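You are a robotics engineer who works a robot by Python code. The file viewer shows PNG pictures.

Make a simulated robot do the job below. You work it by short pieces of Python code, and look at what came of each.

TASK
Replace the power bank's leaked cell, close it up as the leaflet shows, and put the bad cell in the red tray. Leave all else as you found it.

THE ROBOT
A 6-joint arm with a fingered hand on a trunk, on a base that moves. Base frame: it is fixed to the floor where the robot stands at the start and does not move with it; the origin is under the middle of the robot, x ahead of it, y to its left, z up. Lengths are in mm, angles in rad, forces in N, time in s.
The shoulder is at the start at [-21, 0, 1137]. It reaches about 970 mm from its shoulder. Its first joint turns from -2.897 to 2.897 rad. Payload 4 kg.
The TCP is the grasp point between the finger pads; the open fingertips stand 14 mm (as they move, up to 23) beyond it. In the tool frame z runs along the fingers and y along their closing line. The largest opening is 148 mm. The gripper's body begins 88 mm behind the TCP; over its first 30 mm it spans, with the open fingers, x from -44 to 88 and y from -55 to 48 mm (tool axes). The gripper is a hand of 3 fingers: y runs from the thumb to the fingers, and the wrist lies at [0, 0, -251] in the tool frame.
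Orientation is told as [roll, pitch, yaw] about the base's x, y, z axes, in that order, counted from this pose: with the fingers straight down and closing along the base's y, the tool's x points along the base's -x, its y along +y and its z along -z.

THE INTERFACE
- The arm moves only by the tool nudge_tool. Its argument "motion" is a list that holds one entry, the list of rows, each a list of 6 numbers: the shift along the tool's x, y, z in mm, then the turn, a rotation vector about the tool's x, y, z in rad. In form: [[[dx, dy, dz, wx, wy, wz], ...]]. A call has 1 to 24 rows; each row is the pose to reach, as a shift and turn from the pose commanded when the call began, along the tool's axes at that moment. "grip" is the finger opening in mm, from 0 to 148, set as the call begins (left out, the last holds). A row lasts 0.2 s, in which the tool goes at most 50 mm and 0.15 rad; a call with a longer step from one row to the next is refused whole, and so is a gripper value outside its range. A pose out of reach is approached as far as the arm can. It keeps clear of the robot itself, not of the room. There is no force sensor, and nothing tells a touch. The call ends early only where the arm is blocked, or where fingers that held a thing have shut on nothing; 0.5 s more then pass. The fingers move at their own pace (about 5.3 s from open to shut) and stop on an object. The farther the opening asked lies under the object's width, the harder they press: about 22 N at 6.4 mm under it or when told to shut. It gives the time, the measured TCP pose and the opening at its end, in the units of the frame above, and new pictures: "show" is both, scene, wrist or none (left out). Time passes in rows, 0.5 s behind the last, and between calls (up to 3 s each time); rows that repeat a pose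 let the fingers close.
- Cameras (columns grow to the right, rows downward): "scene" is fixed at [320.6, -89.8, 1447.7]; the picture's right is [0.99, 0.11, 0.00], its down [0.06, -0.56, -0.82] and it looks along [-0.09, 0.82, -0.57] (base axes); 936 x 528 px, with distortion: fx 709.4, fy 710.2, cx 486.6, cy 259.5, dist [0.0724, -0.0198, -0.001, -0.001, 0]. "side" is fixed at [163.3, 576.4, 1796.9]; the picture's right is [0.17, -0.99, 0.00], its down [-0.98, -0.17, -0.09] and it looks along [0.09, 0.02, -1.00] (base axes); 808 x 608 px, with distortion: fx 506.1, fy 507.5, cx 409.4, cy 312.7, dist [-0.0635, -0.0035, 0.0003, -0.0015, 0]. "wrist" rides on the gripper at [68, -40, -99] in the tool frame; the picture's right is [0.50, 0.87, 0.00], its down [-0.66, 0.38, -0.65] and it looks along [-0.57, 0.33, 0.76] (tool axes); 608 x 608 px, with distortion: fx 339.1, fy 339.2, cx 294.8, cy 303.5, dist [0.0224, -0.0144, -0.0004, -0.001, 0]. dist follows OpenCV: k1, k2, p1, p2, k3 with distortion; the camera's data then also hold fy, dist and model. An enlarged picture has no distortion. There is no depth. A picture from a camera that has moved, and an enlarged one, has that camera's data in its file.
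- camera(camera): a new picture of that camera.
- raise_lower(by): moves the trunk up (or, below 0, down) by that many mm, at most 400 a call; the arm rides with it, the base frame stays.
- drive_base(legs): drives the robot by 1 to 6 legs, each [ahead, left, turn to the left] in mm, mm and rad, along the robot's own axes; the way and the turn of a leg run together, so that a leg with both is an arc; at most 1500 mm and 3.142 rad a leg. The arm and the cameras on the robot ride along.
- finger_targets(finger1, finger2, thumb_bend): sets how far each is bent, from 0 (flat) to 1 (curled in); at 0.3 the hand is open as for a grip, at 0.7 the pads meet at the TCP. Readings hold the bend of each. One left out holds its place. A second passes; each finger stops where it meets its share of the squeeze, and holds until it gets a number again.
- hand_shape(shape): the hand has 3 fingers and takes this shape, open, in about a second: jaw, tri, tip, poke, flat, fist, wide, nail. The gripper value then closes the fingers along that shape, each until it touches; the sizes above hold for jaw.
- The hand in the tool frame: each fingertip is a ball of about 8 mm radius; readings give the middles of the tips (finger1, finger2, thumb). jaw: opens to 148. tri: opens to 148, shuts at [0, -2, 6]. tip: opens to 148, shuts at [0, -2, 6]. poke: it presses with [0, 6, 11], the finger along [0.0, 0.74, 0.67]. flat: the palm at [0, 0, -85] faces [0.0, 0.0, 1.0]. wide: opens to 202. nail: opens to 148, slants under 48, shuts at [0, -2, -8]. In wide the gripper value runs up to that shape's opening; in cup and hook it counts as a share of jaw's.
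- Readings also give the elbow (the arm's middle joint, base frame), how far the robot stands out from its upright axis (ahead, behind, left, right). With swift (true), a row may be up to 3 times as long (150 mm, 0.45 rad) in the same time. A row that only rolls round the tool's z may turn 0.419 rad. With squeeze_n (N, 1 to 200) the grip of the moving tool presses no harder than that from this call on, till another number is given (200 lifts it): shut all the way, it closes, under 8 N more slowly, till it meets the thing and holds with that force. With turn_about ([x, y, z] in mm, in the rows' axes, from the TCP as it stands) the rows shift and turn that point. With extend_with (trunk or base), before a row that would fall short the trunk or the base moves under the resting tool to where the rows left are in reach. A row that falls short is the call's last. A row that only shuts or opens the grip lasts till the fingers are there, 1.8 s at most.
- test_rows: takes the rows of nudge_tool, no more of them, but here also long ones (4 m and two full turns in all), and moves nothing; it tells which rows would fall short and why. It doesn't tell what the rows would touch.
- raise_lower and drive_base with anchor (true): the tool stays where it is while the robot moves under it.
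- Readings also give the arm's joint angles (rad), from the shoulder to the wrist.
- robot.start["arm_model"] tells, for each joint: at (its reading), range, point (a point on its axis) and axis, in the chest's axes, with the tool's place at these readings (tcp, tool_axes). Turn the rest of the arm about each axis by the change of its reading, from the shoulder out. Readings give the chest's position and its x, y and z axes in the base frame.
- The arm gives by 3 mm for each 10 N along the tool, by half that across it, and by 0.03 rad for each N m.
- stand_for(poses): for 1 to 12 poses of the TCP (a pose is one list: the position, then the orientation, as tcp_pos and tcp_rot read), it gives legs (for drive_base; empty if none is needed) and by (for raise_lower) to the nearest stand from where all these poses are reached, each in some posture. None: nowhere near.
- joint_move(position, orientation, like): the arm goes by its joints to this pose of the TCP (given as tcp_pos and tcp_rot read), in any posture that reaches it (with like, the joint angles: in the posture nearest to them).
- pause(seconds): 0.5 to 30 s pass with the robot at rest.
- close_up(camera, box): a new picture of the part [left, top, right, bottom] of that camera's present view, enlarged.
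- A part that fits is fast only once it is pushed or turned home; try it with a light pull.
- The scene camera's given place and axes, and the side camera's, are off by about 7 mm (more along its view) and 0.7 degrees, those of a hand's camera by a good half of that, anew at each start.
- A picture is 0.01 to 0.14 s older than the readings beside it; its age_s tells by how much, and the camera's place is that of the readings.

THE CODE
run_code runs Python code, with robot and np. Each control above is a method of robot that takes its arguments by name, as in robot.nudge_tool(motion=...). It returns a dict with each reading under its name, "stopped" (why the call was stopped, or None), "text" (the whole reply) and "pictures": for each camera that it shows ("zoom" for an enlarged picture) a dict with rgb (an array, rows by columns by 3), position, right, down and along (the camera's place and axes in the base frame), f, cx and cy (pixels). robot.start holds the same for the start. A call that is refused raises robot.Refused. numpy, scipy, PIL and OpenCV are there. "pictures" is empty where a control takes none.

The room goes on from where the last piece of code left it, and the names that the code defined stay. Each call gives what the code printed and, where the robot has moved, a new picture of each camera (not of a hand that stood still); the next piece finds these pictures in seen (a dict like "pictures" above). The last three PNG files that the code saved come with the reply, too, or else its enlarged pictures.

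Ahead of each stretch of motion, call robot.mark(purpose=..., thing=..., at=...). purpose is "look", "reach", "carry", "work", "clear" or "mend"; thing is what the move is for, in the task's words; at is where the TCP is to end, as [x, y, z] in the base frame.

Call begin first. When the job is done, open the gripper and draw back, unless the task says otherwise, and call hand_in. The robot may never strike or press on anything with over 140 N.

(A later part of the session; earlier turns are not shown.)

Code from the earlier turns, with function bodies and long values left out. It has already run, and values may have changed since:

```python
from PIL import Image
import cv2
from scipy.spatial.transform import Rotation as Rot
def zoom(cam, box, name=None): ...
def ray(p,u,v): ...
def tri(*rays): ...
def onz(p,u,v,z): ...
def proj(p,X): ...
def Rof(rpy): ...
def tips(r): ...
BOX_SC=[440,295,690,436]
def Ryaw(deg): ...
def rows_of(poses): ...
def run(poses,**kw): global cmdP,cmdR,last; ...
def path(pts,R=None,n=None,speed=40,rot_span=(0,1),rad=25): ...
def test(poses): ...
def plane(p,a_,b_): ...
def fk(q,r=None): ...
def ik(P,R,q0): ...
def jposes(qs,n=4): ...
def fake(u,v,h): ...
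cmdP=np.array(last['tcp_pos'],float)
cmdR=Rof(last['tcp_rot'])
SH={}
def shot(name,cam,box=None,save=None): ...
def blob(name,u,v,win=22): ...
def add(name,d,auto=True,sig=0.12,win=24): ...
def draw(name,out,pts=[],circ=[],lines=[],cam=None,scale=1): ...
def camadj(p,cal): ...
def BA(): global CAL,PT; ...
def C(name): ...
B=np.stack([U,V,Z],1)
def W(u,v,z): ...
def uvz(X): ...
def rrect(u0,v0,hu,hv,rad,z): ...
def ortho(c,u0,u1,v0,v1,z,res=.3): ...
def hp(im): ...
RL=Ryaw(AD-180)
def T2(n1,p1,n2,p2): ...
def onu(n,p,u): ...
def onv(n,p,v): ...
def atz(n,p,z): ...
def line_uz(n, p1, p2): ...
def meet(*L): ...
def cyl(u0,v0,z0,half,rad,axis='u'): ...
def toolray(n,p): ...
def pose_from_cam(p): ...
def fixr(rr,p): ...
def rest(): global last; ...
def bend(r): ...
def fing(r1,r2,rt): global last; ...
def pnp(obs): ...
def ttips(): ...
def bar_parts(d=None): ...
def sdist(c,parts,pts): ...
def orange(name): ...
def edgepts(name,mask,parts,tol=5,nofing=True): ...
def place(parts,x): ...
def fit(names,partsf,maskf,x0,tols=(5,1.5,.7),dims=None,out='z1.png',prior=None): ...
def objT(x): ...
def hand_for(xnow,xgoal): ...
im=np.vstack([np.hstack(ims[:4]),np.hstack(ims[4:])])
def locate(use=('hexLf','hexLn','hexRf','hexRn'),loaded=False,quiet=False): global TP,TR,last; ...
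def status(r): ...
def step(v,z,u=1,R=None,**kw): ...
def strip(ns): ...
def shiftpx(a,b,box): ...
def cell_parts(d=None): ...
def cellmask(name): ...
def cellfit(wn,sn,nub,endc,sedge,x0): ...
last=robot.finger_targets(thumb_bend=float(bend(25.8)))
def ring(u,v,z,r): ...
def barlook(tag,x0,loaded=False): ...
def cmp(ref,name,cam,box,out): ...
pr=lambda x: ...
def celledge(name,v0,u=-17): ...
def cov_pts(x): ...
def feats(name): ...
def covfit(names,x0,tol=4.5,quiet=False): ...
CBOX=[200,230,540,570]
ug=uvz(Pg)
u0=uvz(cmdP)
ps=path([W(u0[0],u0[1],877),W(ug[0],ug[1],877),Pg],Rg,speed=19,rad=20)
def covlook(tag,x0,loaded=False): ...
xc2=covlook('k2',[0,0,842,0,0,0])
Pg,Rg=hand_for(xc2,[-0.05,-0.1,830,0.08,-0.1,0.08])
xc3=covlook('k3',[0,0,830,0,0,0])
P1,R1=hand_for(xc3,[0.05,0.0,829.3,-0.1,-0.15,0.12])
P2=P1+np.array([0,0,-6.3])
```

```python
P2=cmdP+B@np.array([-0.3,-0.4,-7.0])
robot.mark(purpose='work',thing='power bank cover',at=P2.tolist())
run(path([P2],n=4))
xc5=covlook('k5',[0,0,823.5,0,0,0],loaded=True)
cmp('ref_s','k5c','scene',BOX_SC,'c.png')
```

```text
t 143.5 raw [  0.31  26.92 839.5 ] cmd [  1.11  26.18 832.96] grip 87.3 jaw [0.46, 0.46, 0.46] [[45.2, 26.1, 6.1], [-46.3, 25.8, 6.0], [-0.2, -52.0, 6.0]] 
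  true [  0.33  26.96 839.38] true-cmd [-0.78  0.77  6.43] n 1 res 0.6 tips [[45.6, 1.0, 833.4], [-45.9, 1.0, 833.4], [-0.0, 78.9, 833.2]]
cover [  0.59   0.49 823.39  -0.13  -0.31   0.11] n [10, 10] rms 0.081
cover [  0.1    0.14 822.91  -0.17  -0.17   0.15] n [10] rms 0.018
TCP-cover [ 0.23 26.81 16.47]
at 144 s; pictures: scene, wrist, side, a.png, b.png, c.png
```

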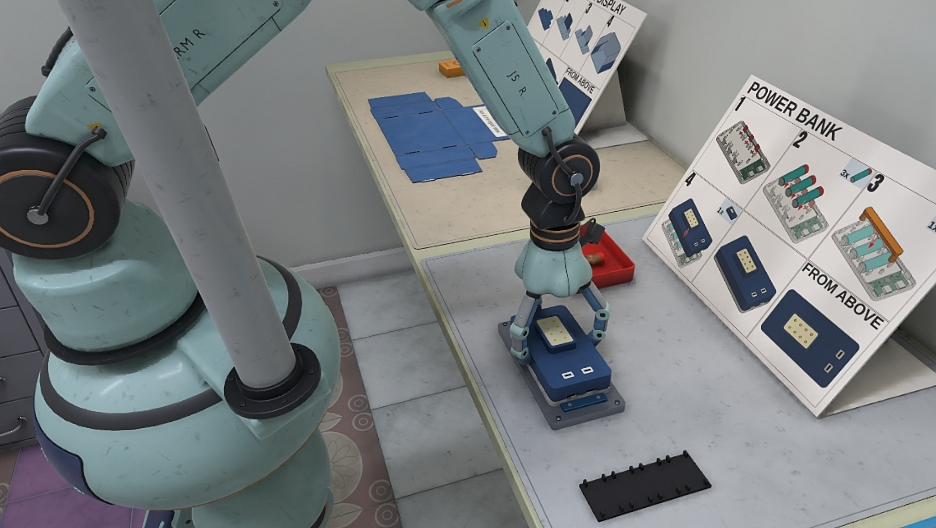

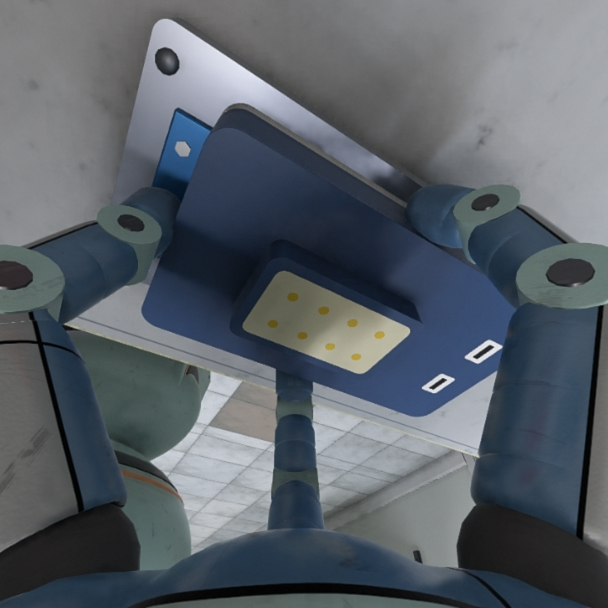

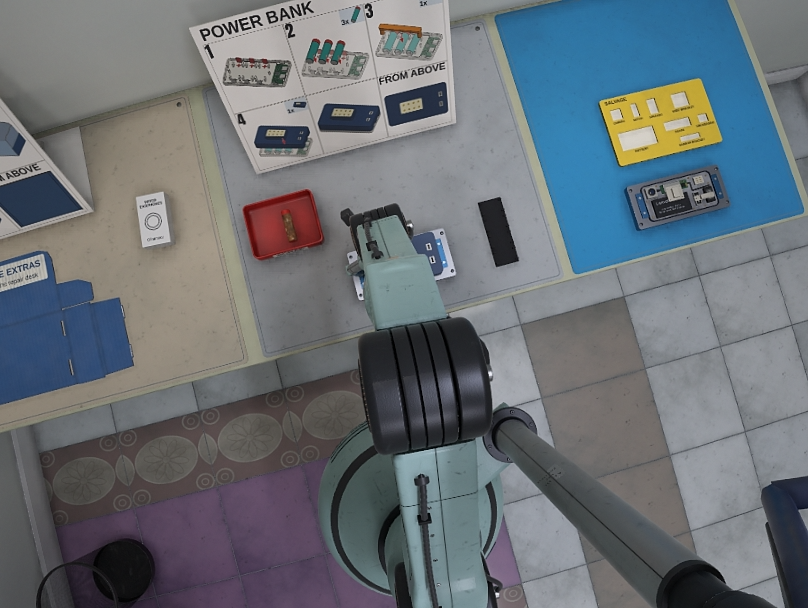

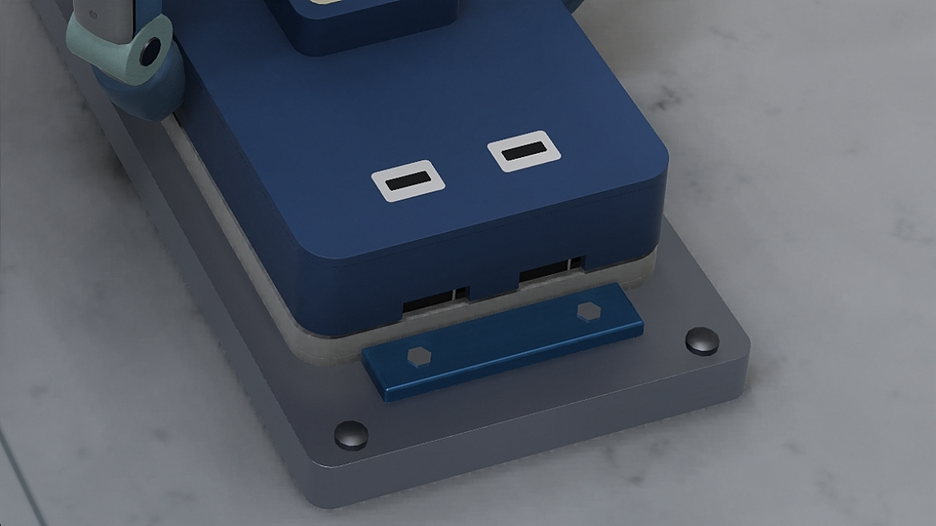

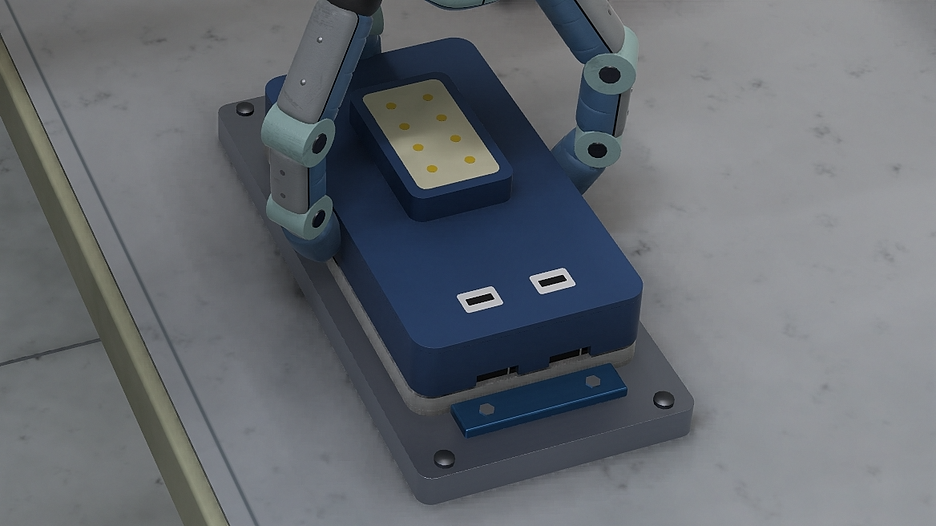

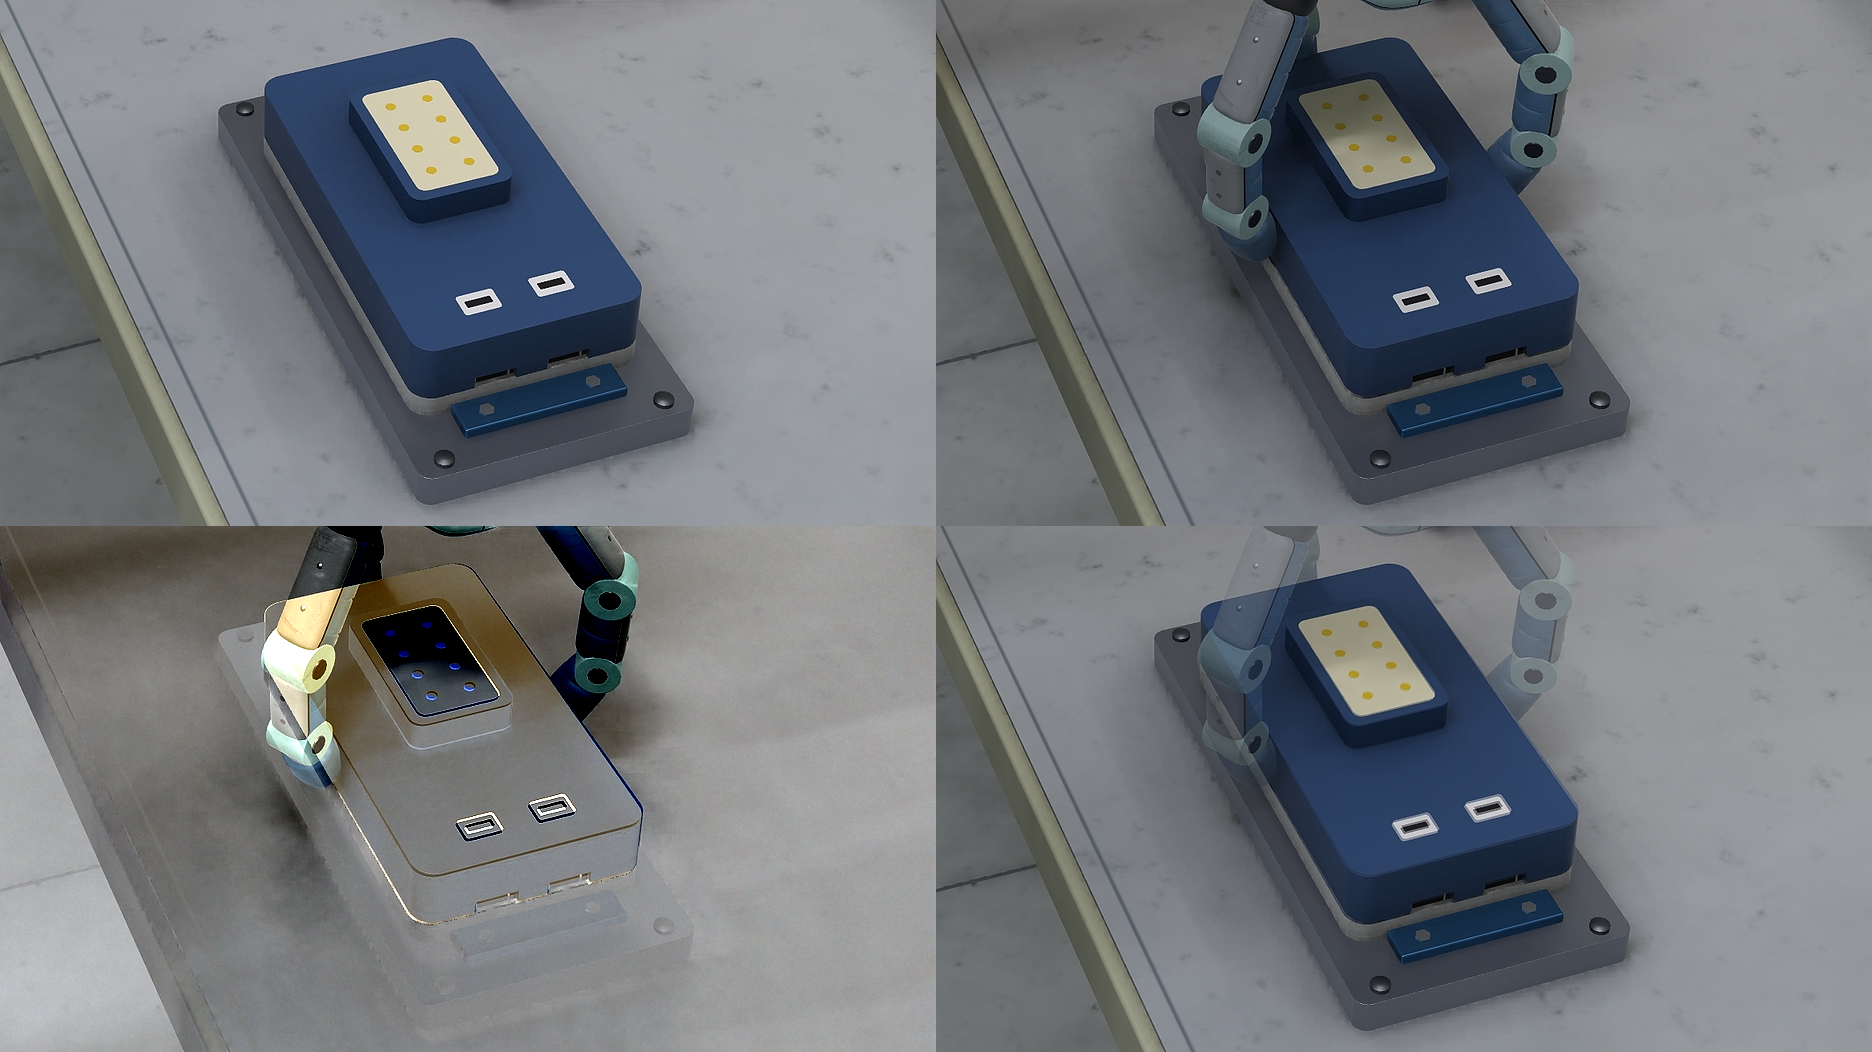

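```python
P2=cmdP+B@np.array([-0.2,-0.3,-3.0])
R2=Rot.from_rotvec(B[:,0]*np.radians(1.5)).as_matrix()@cmdR
Rlevel=cmdR.copy()
robot.mark(purpose='work',thing='power bank cover',at=P2.tolist())
run(path([P2],R2,n=3))
xc6=covlook('k6',[0,0,823.5,0,0,0],loaded=True)
cmp('ref_s','k6c','scene',BOX_SC,'c.png')
def shifts(ref,name):
    a=cv2.cvtColor(SH[ref]['rgb'],cv2.COLOR_RGB2GRAY).astype(np.float32);b=cv2.cvtColor(SH[name]['rgb'],cv2.COLOR_RGB2GRAY).astype(np.float32);c=C(ref);o={}
    A=SH[ref]['rgb'].astype(np.float32);Bq=SH[name]['rgb'].astype(np.float32)
    for k in ('Lf0','Ln0','Lf3','Ln3','usbn','usbf','scRn'):
        x,y=np.round(proj(c,PT[k])).astype(int);w=26 if k[0]!='L' else 10
        aa,bb=(a,b) if k[0]!='L' else (A[...,2]/(A[...,0]+1),Bq[...,2]/(Bq[...,0]+1))
        try:
            _,M=cv2.findTransformECC(aa[y-w:y+w+1,x-w:x+w+1].copy(),bb[y-w:y+w+1,x-w:x+w+1].copy(),np.eye(2,3,dtype=np.float32),cv2.MOTION_TRANSLATION,(3,100,1e-5),None,5)
            o[k]=[round(float(t),2) for t in M[:,2]*((PT[k]-c['position'])@c['along'])/c['f']]
        except Exception as e: o[k]=None
    print(name,o)
import cv2
for n in ('k4c','k5c','k6c'): shifts('ref_s',n)
```

```text
t 144.3 raw [  0.32  26.7  839.2 ] cmd [  0.91  25.88 829.96] grip 87.3 jaw [0.46, 0.46, 0.46] [[45.2, 26.1, 6.1], [-46.3, 26.1, 4.6], [-0.2, -52.0, 6.0]] 
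  true [  0.45  26.94 839.35] true-cmd [-0.46  1.06  9.39] n 1 res 0.4 tips [[45.8, 1.2, 833.1], [-45.7, 0.7, 834.0], [0.0, 79.0, 834.2]]
cover [  0.2    0.31 823.1    0.18  -0.17   0.16] n [10, 10] rms 0.06
cover [  0.2    0.2  822.97   0.21  -0.25   0.2 ] n [10] rms 0.019
TCP-cover [ 0.25 26.74 16.39]
k4c {'Lf0': [0.26, -1.06], 'Ln0': [0.26, -1.01], 'Lf3': [0.31, -1.08], 'Ln3': [0.33, -1.02], 'usbn': [0.47, -1.04], 'usbf': [0.47, -1.11], 'scRn': [0.02, 0.02]}
k5c {'Lf0': [0.19, -0.33], 'Ln0': [0.19, -0.27], 'Lf3': [0.25, -0.56], 'Ln3': [0.24, -0.51], 'usbn': [0.4, -0.76], 'usbf': [0.4, -0.83], 'scRn': [0.03, 0.02]}
k6c {'Lf0': [-0.04, 0.02], 'Ln0': [-0.03, 0.04], 'Lf3': [-0.01, -0.02], 'Ln3': [-0.0, 0.01], 'usbn': [0.08, -0.01], 'usbf': [0.07, -0.03], 'scRn': [0.02, 0.02]}
at 144 s; pictures: scene, wrist, side, a.png, b.png, c.png
```

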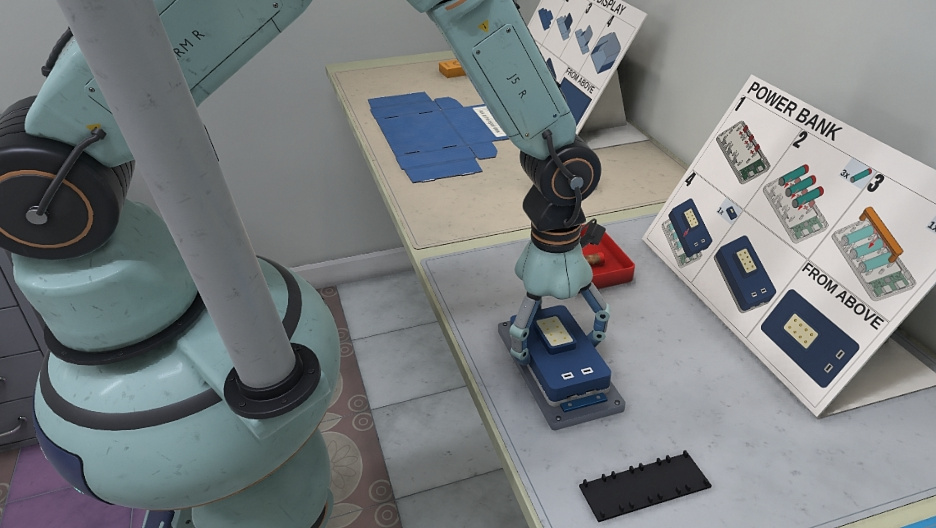

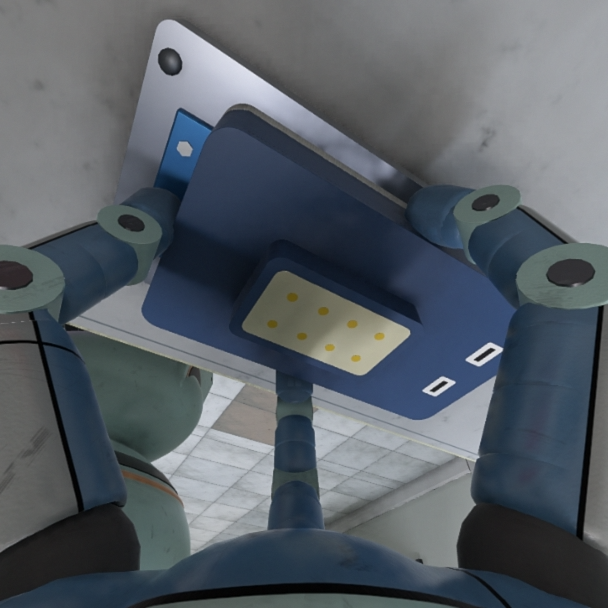

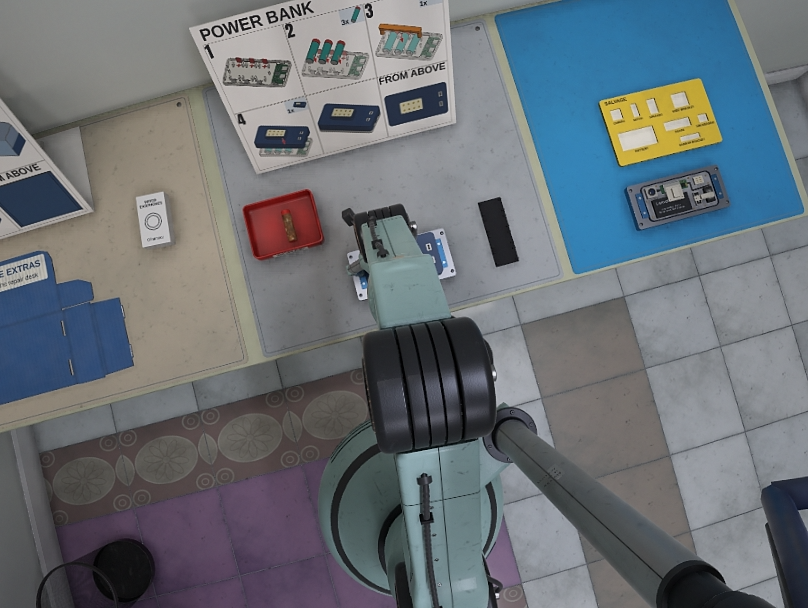

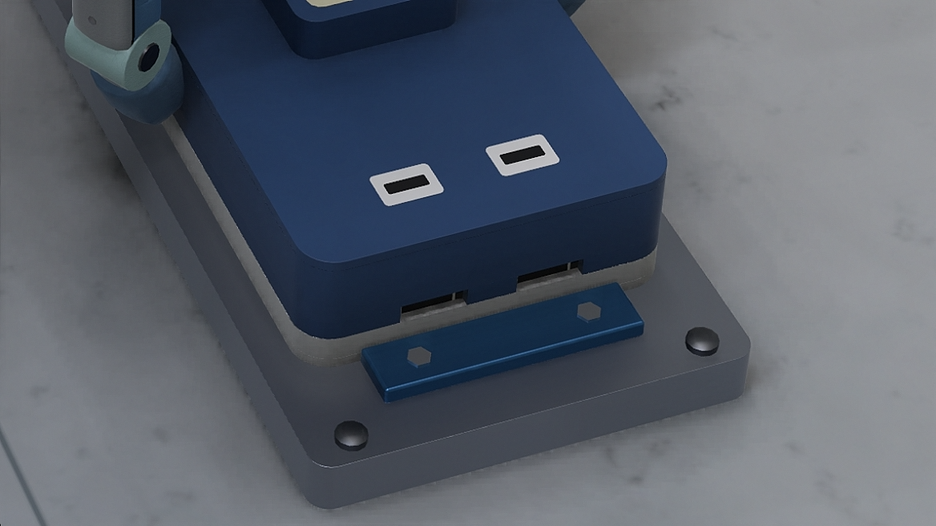

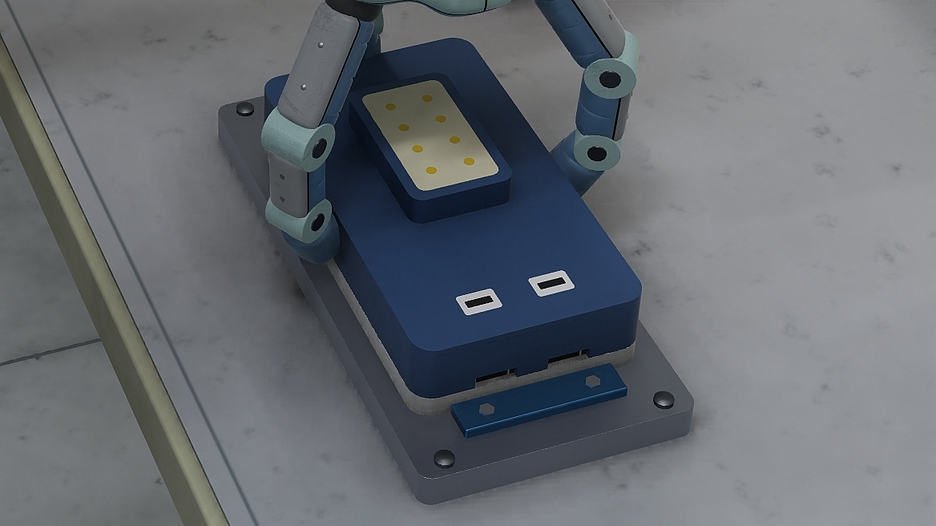

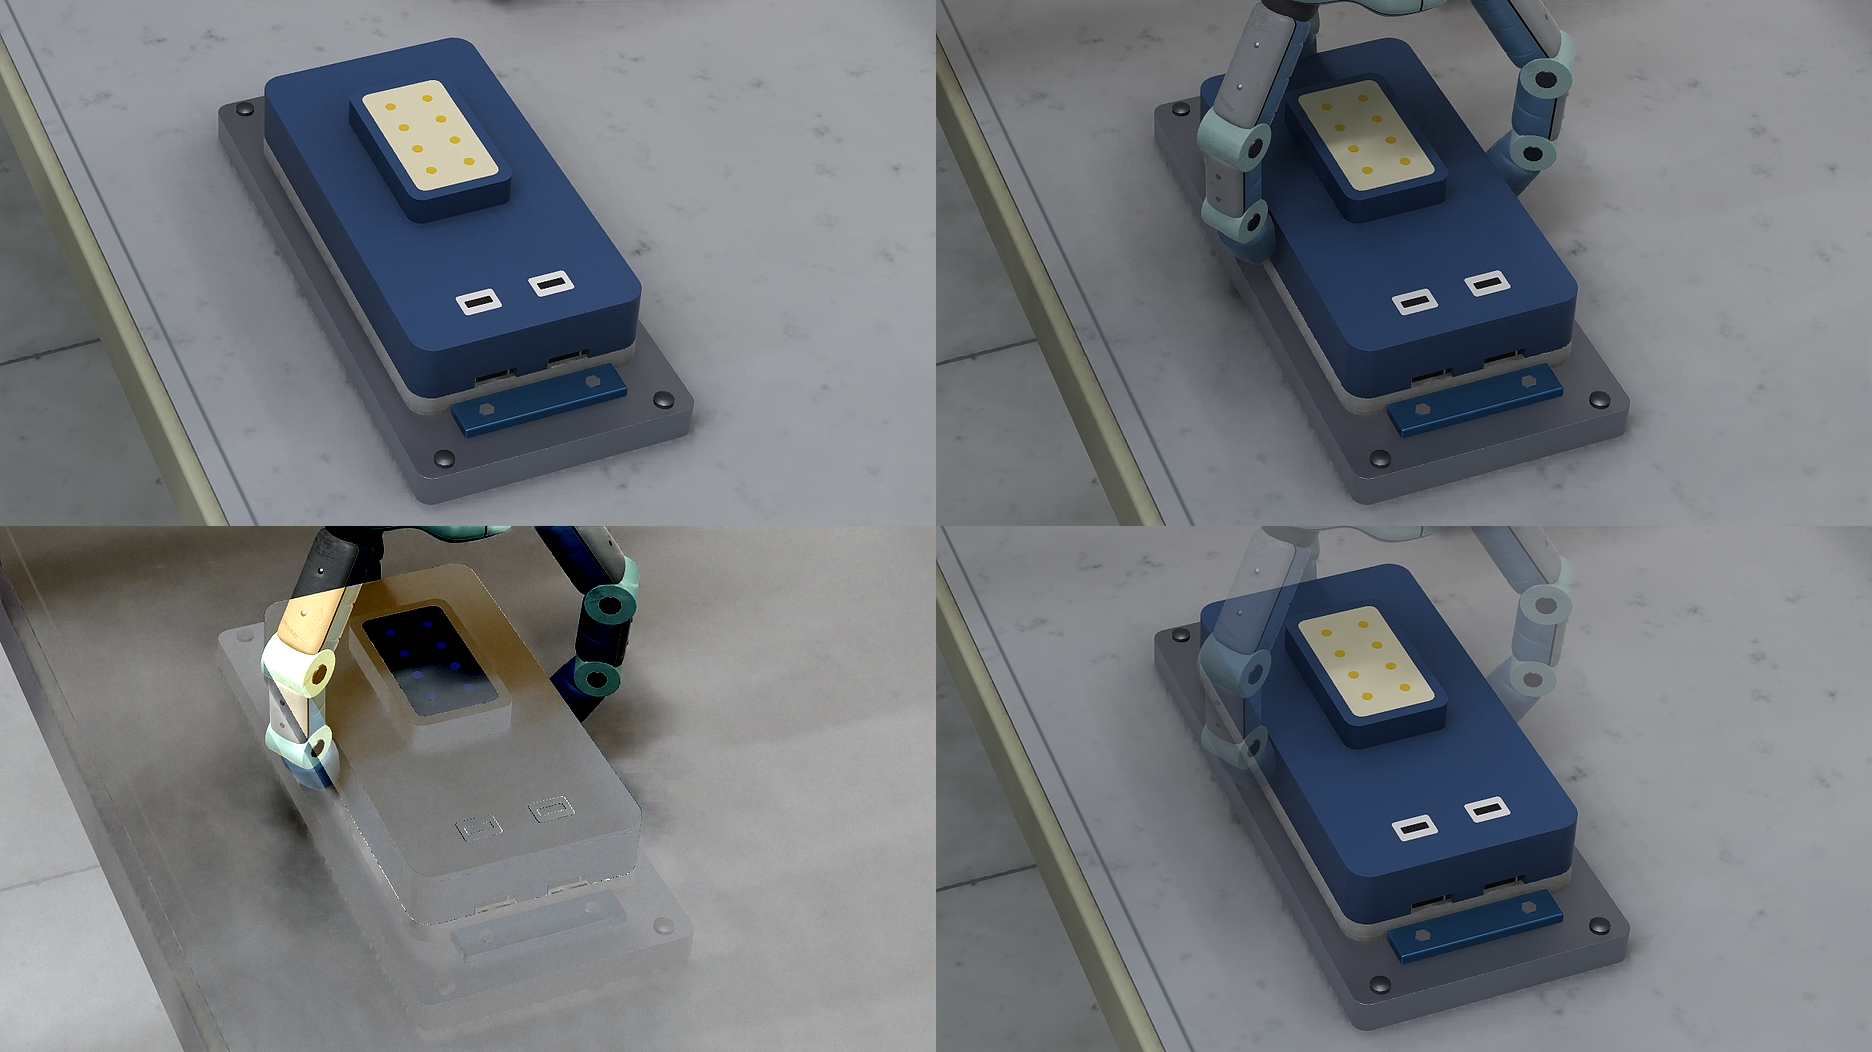

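```python
P2=W(1.0,26.2,840.2)
R2=Rot.from_rotvec(B[:,0]*np.radians(0.4)).as_matrix()@Rlevel
robot.mark(purpose='work',thing='power bank cover',at=P2.tolist())
run(path([P2],R2,n=5))
xc7=covlook('k7',[0,0,823.5,0,0,0],loaded=True)
cmp('ref_s','k7c','scene',BOX_SC,'c.png');shifts('ref_s','k7c')
```

```text
t 145.5 raw [  0.38  26.12 840.2 ] cmd [  1.   26.2 840.2] grip 87.1 jaw [0.46, 0.46, 0.46] [[46.2, 25.0, 5.9], [-46.3, 26.1, 4.6], [-0.2, -52.0, 6.0]] 
  true [ -0.1   26.6  840.26] true-cmd [-1.1   0.4   0.06] n 1 res 0.9 tips [[46.1, 1.6, 834.4], [-46.4, 0.6, 835.3], [-0.2, 78.6, 834.6]]
cover [  0.04   0.33 823.15   0.11  -0.14   0.05] n [10, 10] rms 0.082
cover [ -0.14   0.31 823.04   0.12  -0.13   0.02] n [10] rms 0.025
TCP-cover [ 0.04 26.3  17.22]
k7c {'Lf0': [-0.04, 0.01], 'Ln0': [-0.03, 0.03], 'Lf3': [0.0, -0.02], 'Ln3': [-0.0, 0.01], 'usbn': [0.1, 0.0], 'usbf': [0.07, -0.03], 'scRn': [0.02, 0.02]}
at 146 s; pictures: scene, wrist, side, a.png, b.png, c.png
```

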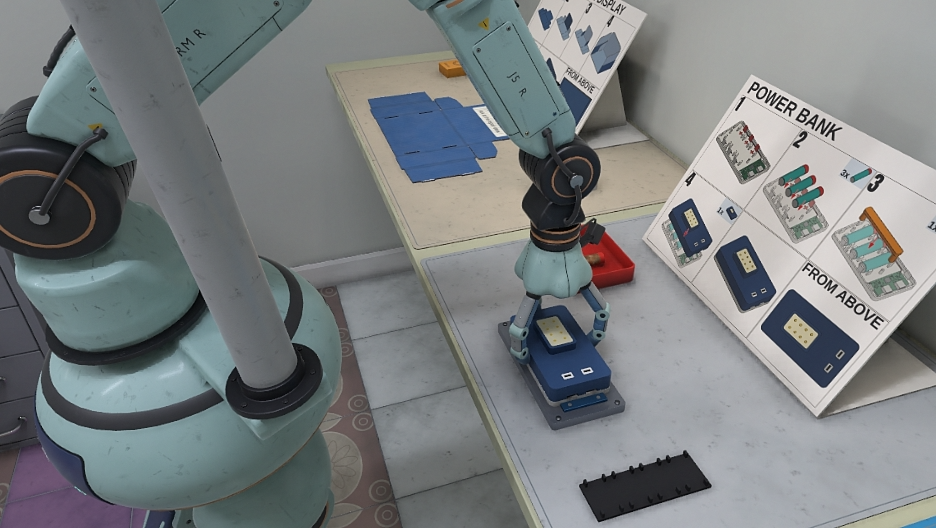

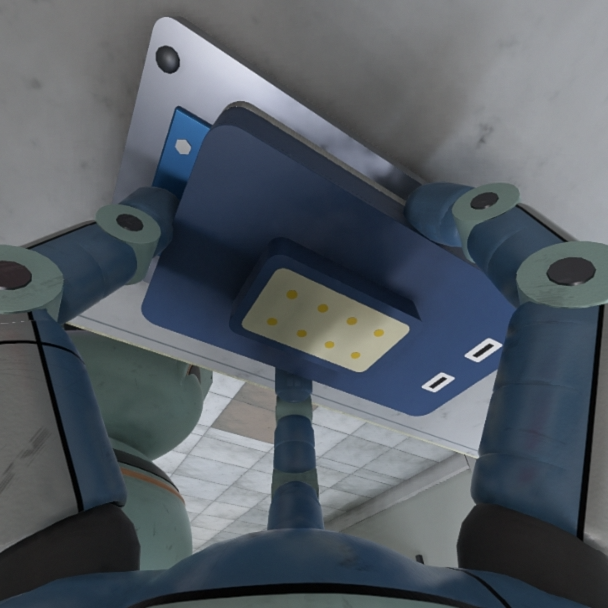

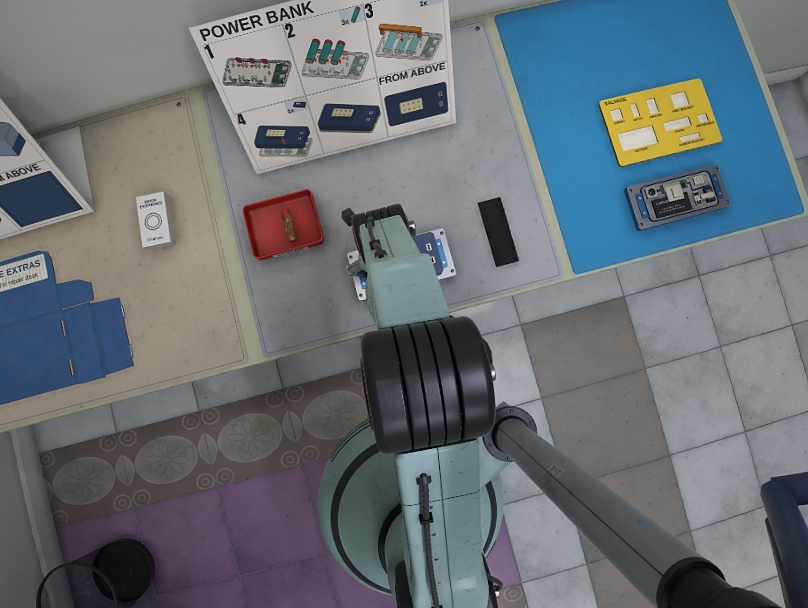

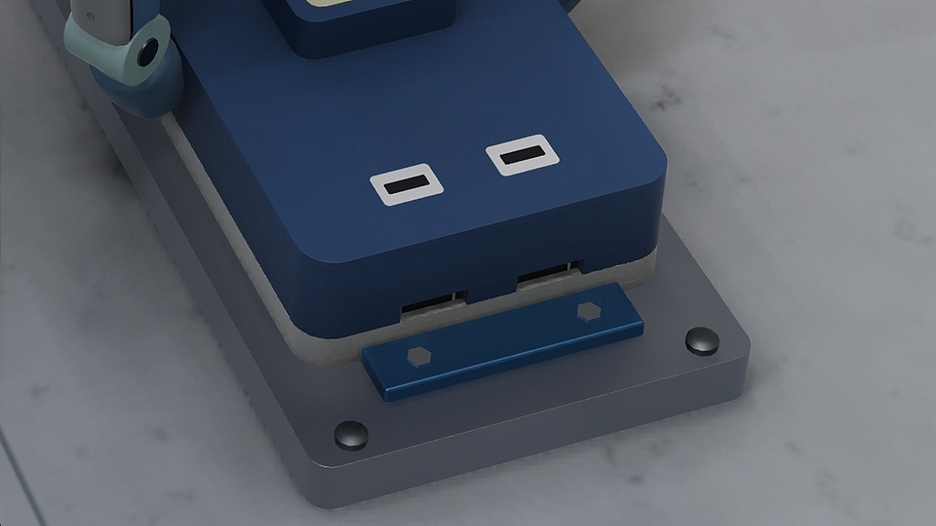

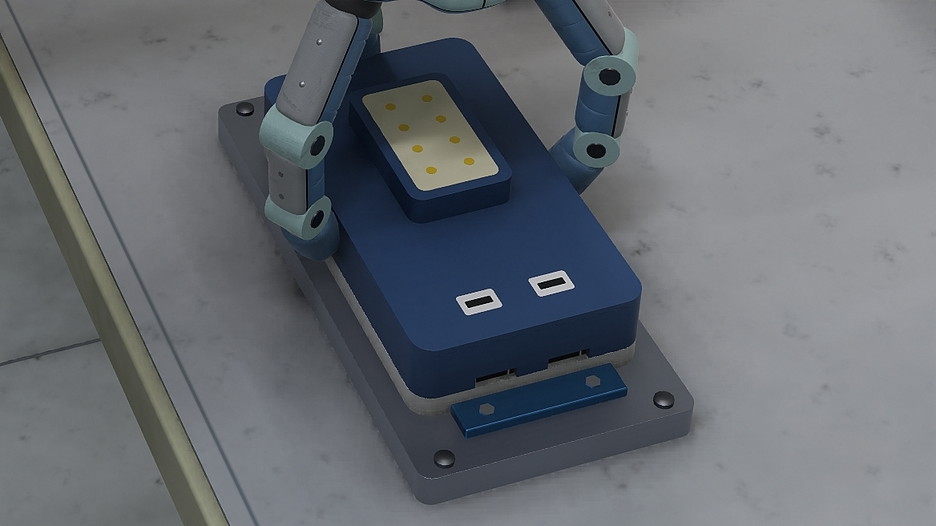

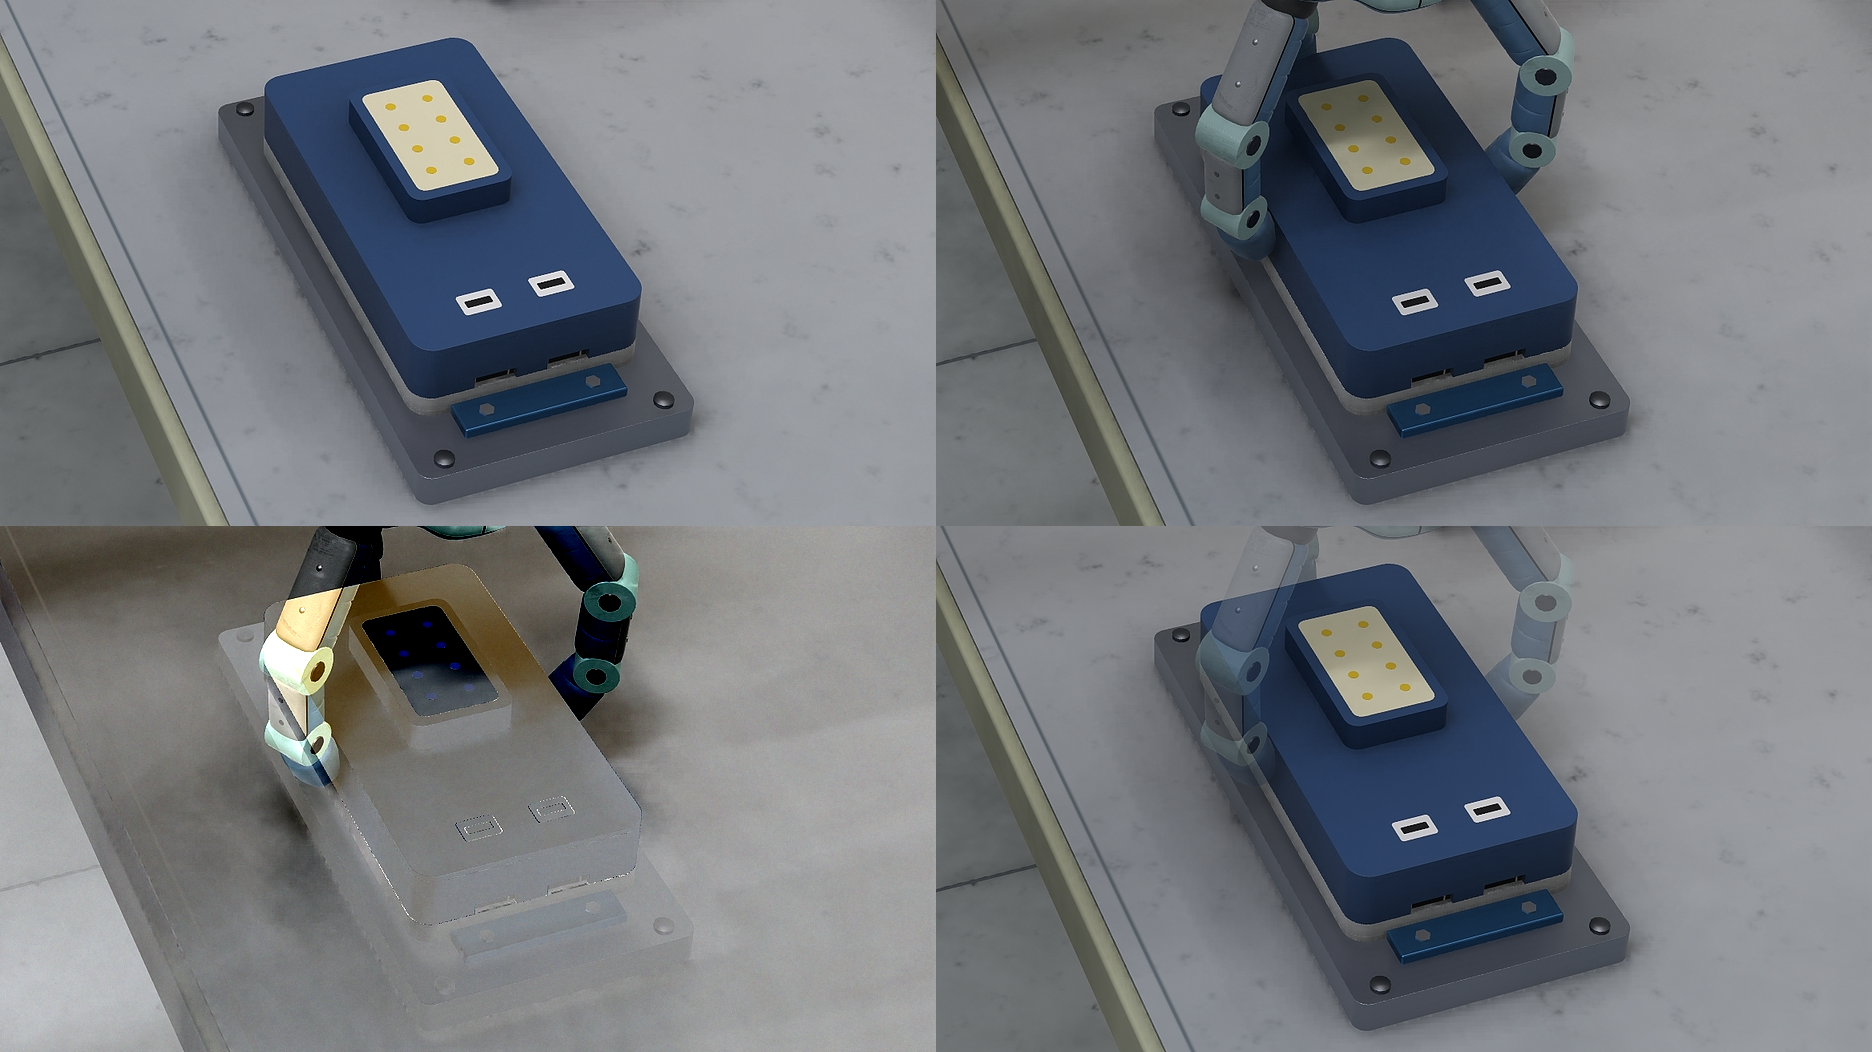

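```python
P2=cmdP+np.array([0,0,0.9])
robot.mark(purpose='work',thing='power bank cover',at=P2.tolist())
run([(P2,cmdR)])
locate(loaded=True)
shot('k8c','scene',BOX_SC,'a.png');shifts('ref_s','k8c')
```

```text
t 145.9 raw [  0.38  26.12 840.4 ] cmd [  1.   26.2 841.1] grip 87.2 jaw [0.46, 0.46, 0.46] [[46.2, 25.0, 5.9], [-46.3, 26.1, 4.6], [-0.2, -52.0, 6.0]] 
  true [ -0.05  26.61 840.46] true-cmd [-1.05  0.41 -0.64] n 1 res 0.8 tips [[46.1, 1.6, 834.5], [-46.4, 0.6, 835.6], [-0.2, 78.6, 834.8]]
k8c {'Lf0': [-0.01, 0.0], 'Ln0': [-0.04, 0.03], 'Lf3': [0.01, -0.02], 'Ln3': [-0.01, 0.02], 'usbn': [0.09, 0.01], 'usbf': [0.07, -0.03], 'scRn': [0.02, 0.02]}
at 146 s; pictures: scene, wrist, side, a.png
```

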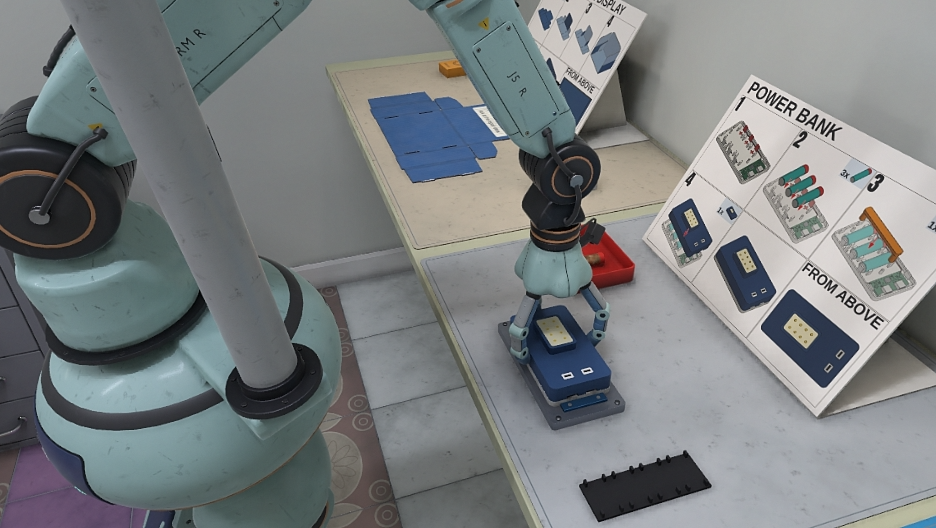

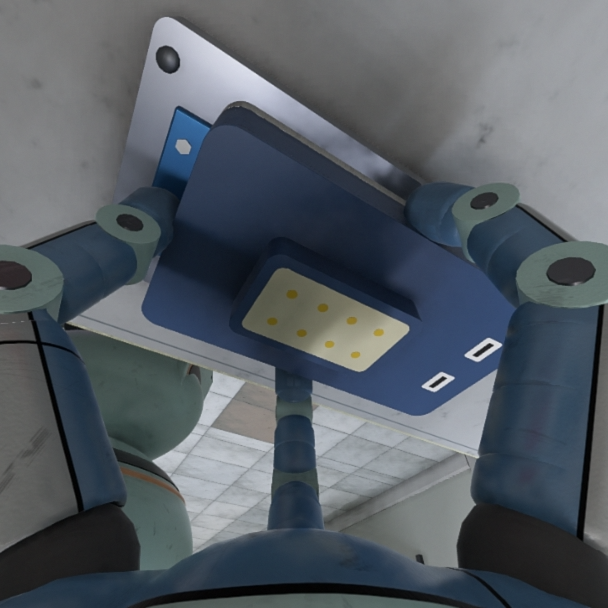

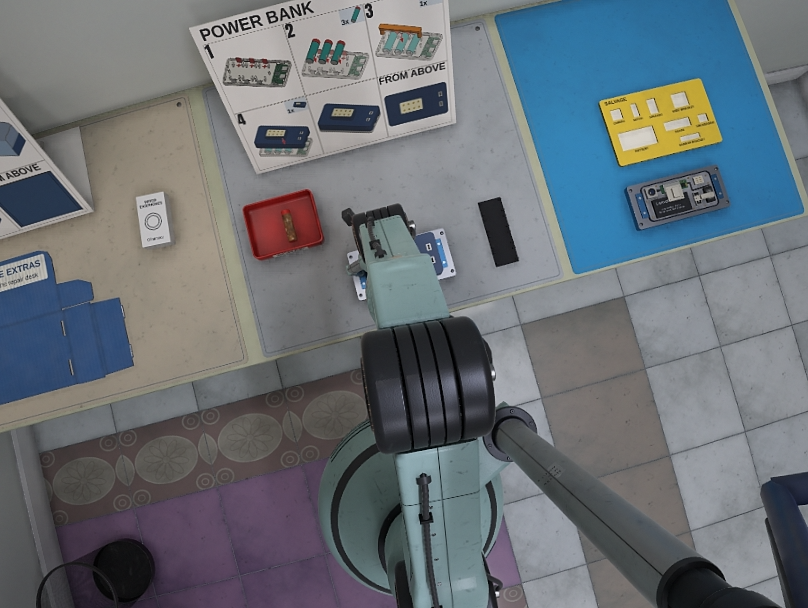

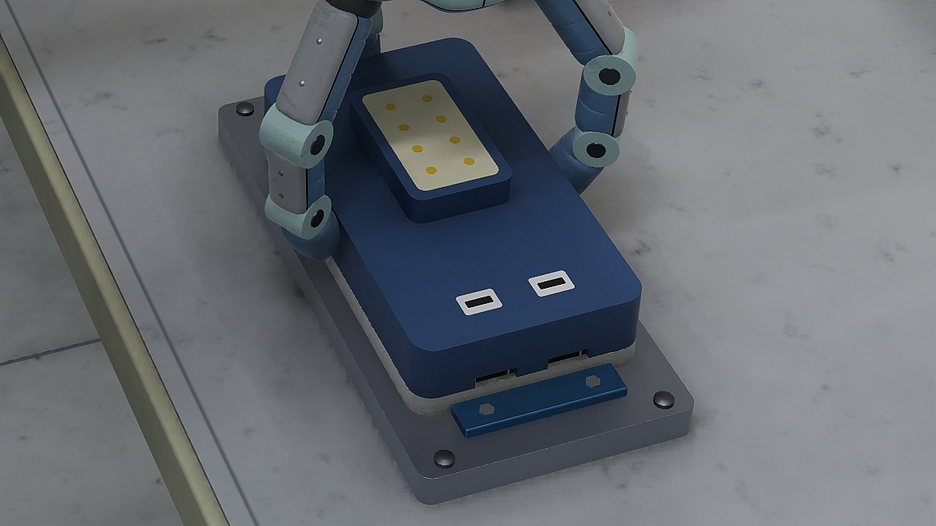

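```python
Pe=W(1.0,26.2,1000)
robot.mark(purpose='clear',thing='power bank cover',at=Pe.tolist())
run([(cmdP+np.array([0,0,-1.2]),cmdR)],grip=108)
assert last['grip_width']>100
ps=path([Pe],RL,speed=30);print(test(ps))
run(ps,grip=140)
print(last['text'])
cmp('ref_s','k9c','scene',BOX_SC,'a.png');shifts('ref_s','k9c')
shot('endtray','scene',[510,212,670,302],'b.png')
shot('end_s','scene');shot('end_d','side')
p0=robot.start['pictures'];print(list(p0))
first=[k for k,p in SH.items() if p['cam']=='side' and p['f']<600][:3];print(first)
a0=p0['scene']['rgb'];d0=p0['side']['rgb'] if 'side' in p0 else SH[first[0]]['rgb']
im=Image.new('RGB',(1872,528+608))
im.paste(Image.fromarray(a0),(0,0));im.paste(Image.fromarray(SH['end_s']['rgb']),(936,0));im.paste(Image.fromarray(d0),(0,528));im.paste(Image.fromarray(SH['end_d']['rgb']),(936,528));im.save('c.png')
```

```text
t 146.6 raw [ -0.52  26.31 840.5 ] cmd [  1.   26.2 839.9] grip 94.9 jaw [0.44, 0.44, 0.45] [[50.0, 26.5, 7.0], [-48.9, 28.9, 6.8], [0.0, -56.2, 6.3]] 
Traceback (most recent call last):
  File "code99", line 4, in <module>
    assert last['grip_width']>100
           ^^^^^^^^^^^^^^^^^^^^^^
AssertionError
at 147 s; pictures: scene, wrist, side
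```

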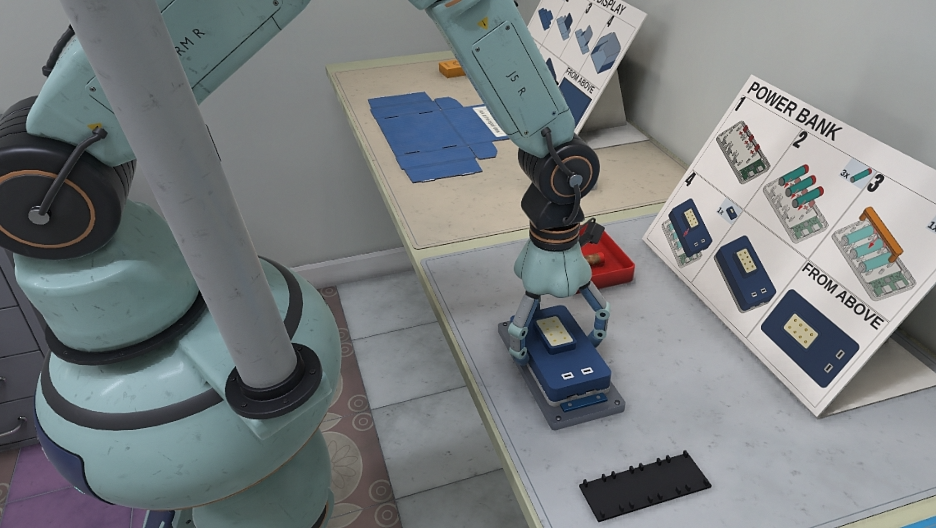

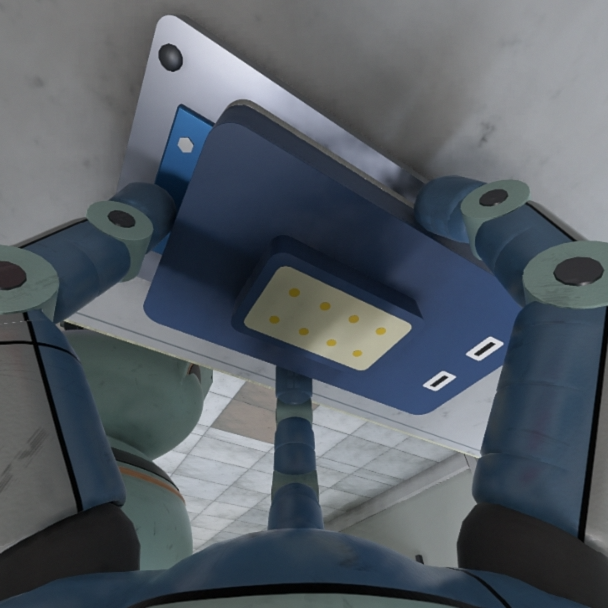

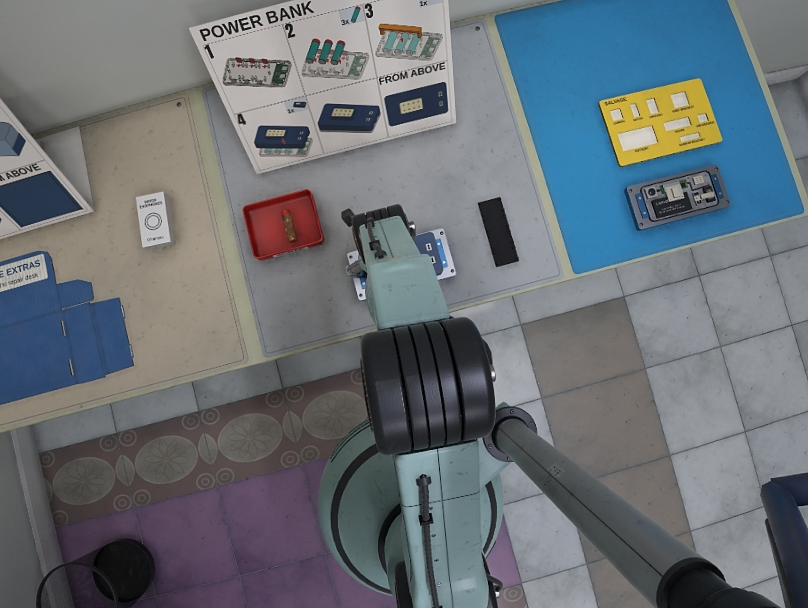

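```python
ps=path([Pe],RL,speed=22);print(len(ps),test(ps))
robot.mark(purpose='clear',thing='power bank cover',at=Pe.tolist())
run(ps,grip=140)
print(last['text'])
cmp('ref_s','k9c','scene',BOX_SC,'a.png');shifts('ref_s','k9c')
shot('endtray','scene',[510,212,670,302],'b.png')
shot('end_s','scene');shot('end_d','side')
p0=robot.start['pictures'];print(list(p0))
first=[k for k,p in SH.items() if p['cam']=='side' and p['f']<600][:3];print(first)
a0=p0['scene']['rgb'];d0=p0['side']['rgb'] if 'side' in p0 else SH[first[0]]['rgb']
im=Image.new('RGB',(1872,528+608))
im.paste(Image.fromarray(a0),(0,0));im.paste(Image.fromarray(SH['end_s']['rgb']),(936,0));im.paste(Image.fromarray(d0),(0,528));im.paste(Image.fromarray(SH['end_d']['rgb']),(936,528));im.save('c.png')
```

```text
10 every row is in reach
t 149.1 raw [   0.     25.52 1000.5 ] cmd [   1.    26.2 1000. ] grip 140.5 jaw [0.32, 0.32, 0.32] [[67.6, 40.1, 5.2], [-67.4, 39.2, 5.5], [-0.4, -77.6, 6.1]] 
clock: 149.1
tcp_pos: [327.4, 639.4, 1000.5]
tcp_rot: [0.002, 0.003, -2.711]
grip_width: 140.5
shape: jaw
bend: [0.32, 0.32, 0.32]
fingertips: [[67.6, 40.1, 5.2], [-67.4, 39.2, 5.5], [-0.4, -77.6, 6.1]]
joint angles: [-2.632, 0.592, 0.0, 1.801, -0.079, 0.853, 1.548]
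elbow: [61.2, 527.0, 1447.9]
joints allow a turn about the tool's z of: [1.396, -4.538]
trunk travel left (down, up): [-285.0, 32.0]
robot x, y, heading: [-151.7, 458.1, -2.277]
stands out: [260.0, 558.0, 415.0, 260.0]
chest position: [-120.5, 496.7, 1140.5]
chest axes: [[-0.6452, -0.7544, -0.1203], [0.76, -0.65, 0.0], [-0.0782, -0.0914, 0.9927]]
k9c {'Lf0': [-0.05, 0.0], 'Ln0': [-0.05, 0.02], 'Lf3': [0.0, -0.01], 'Ln3': [-0.01, 0.01], 'usbn': [0.08, -0.01], 'usbf': [0.08, -0.03], 'scRn': [0.02, 0.02]}
['scene', 'wrist', 'side']
['h0d', 'end_d']
at 149 s; pictures: scene, wrist, side, a.png, b.png, c.png
```

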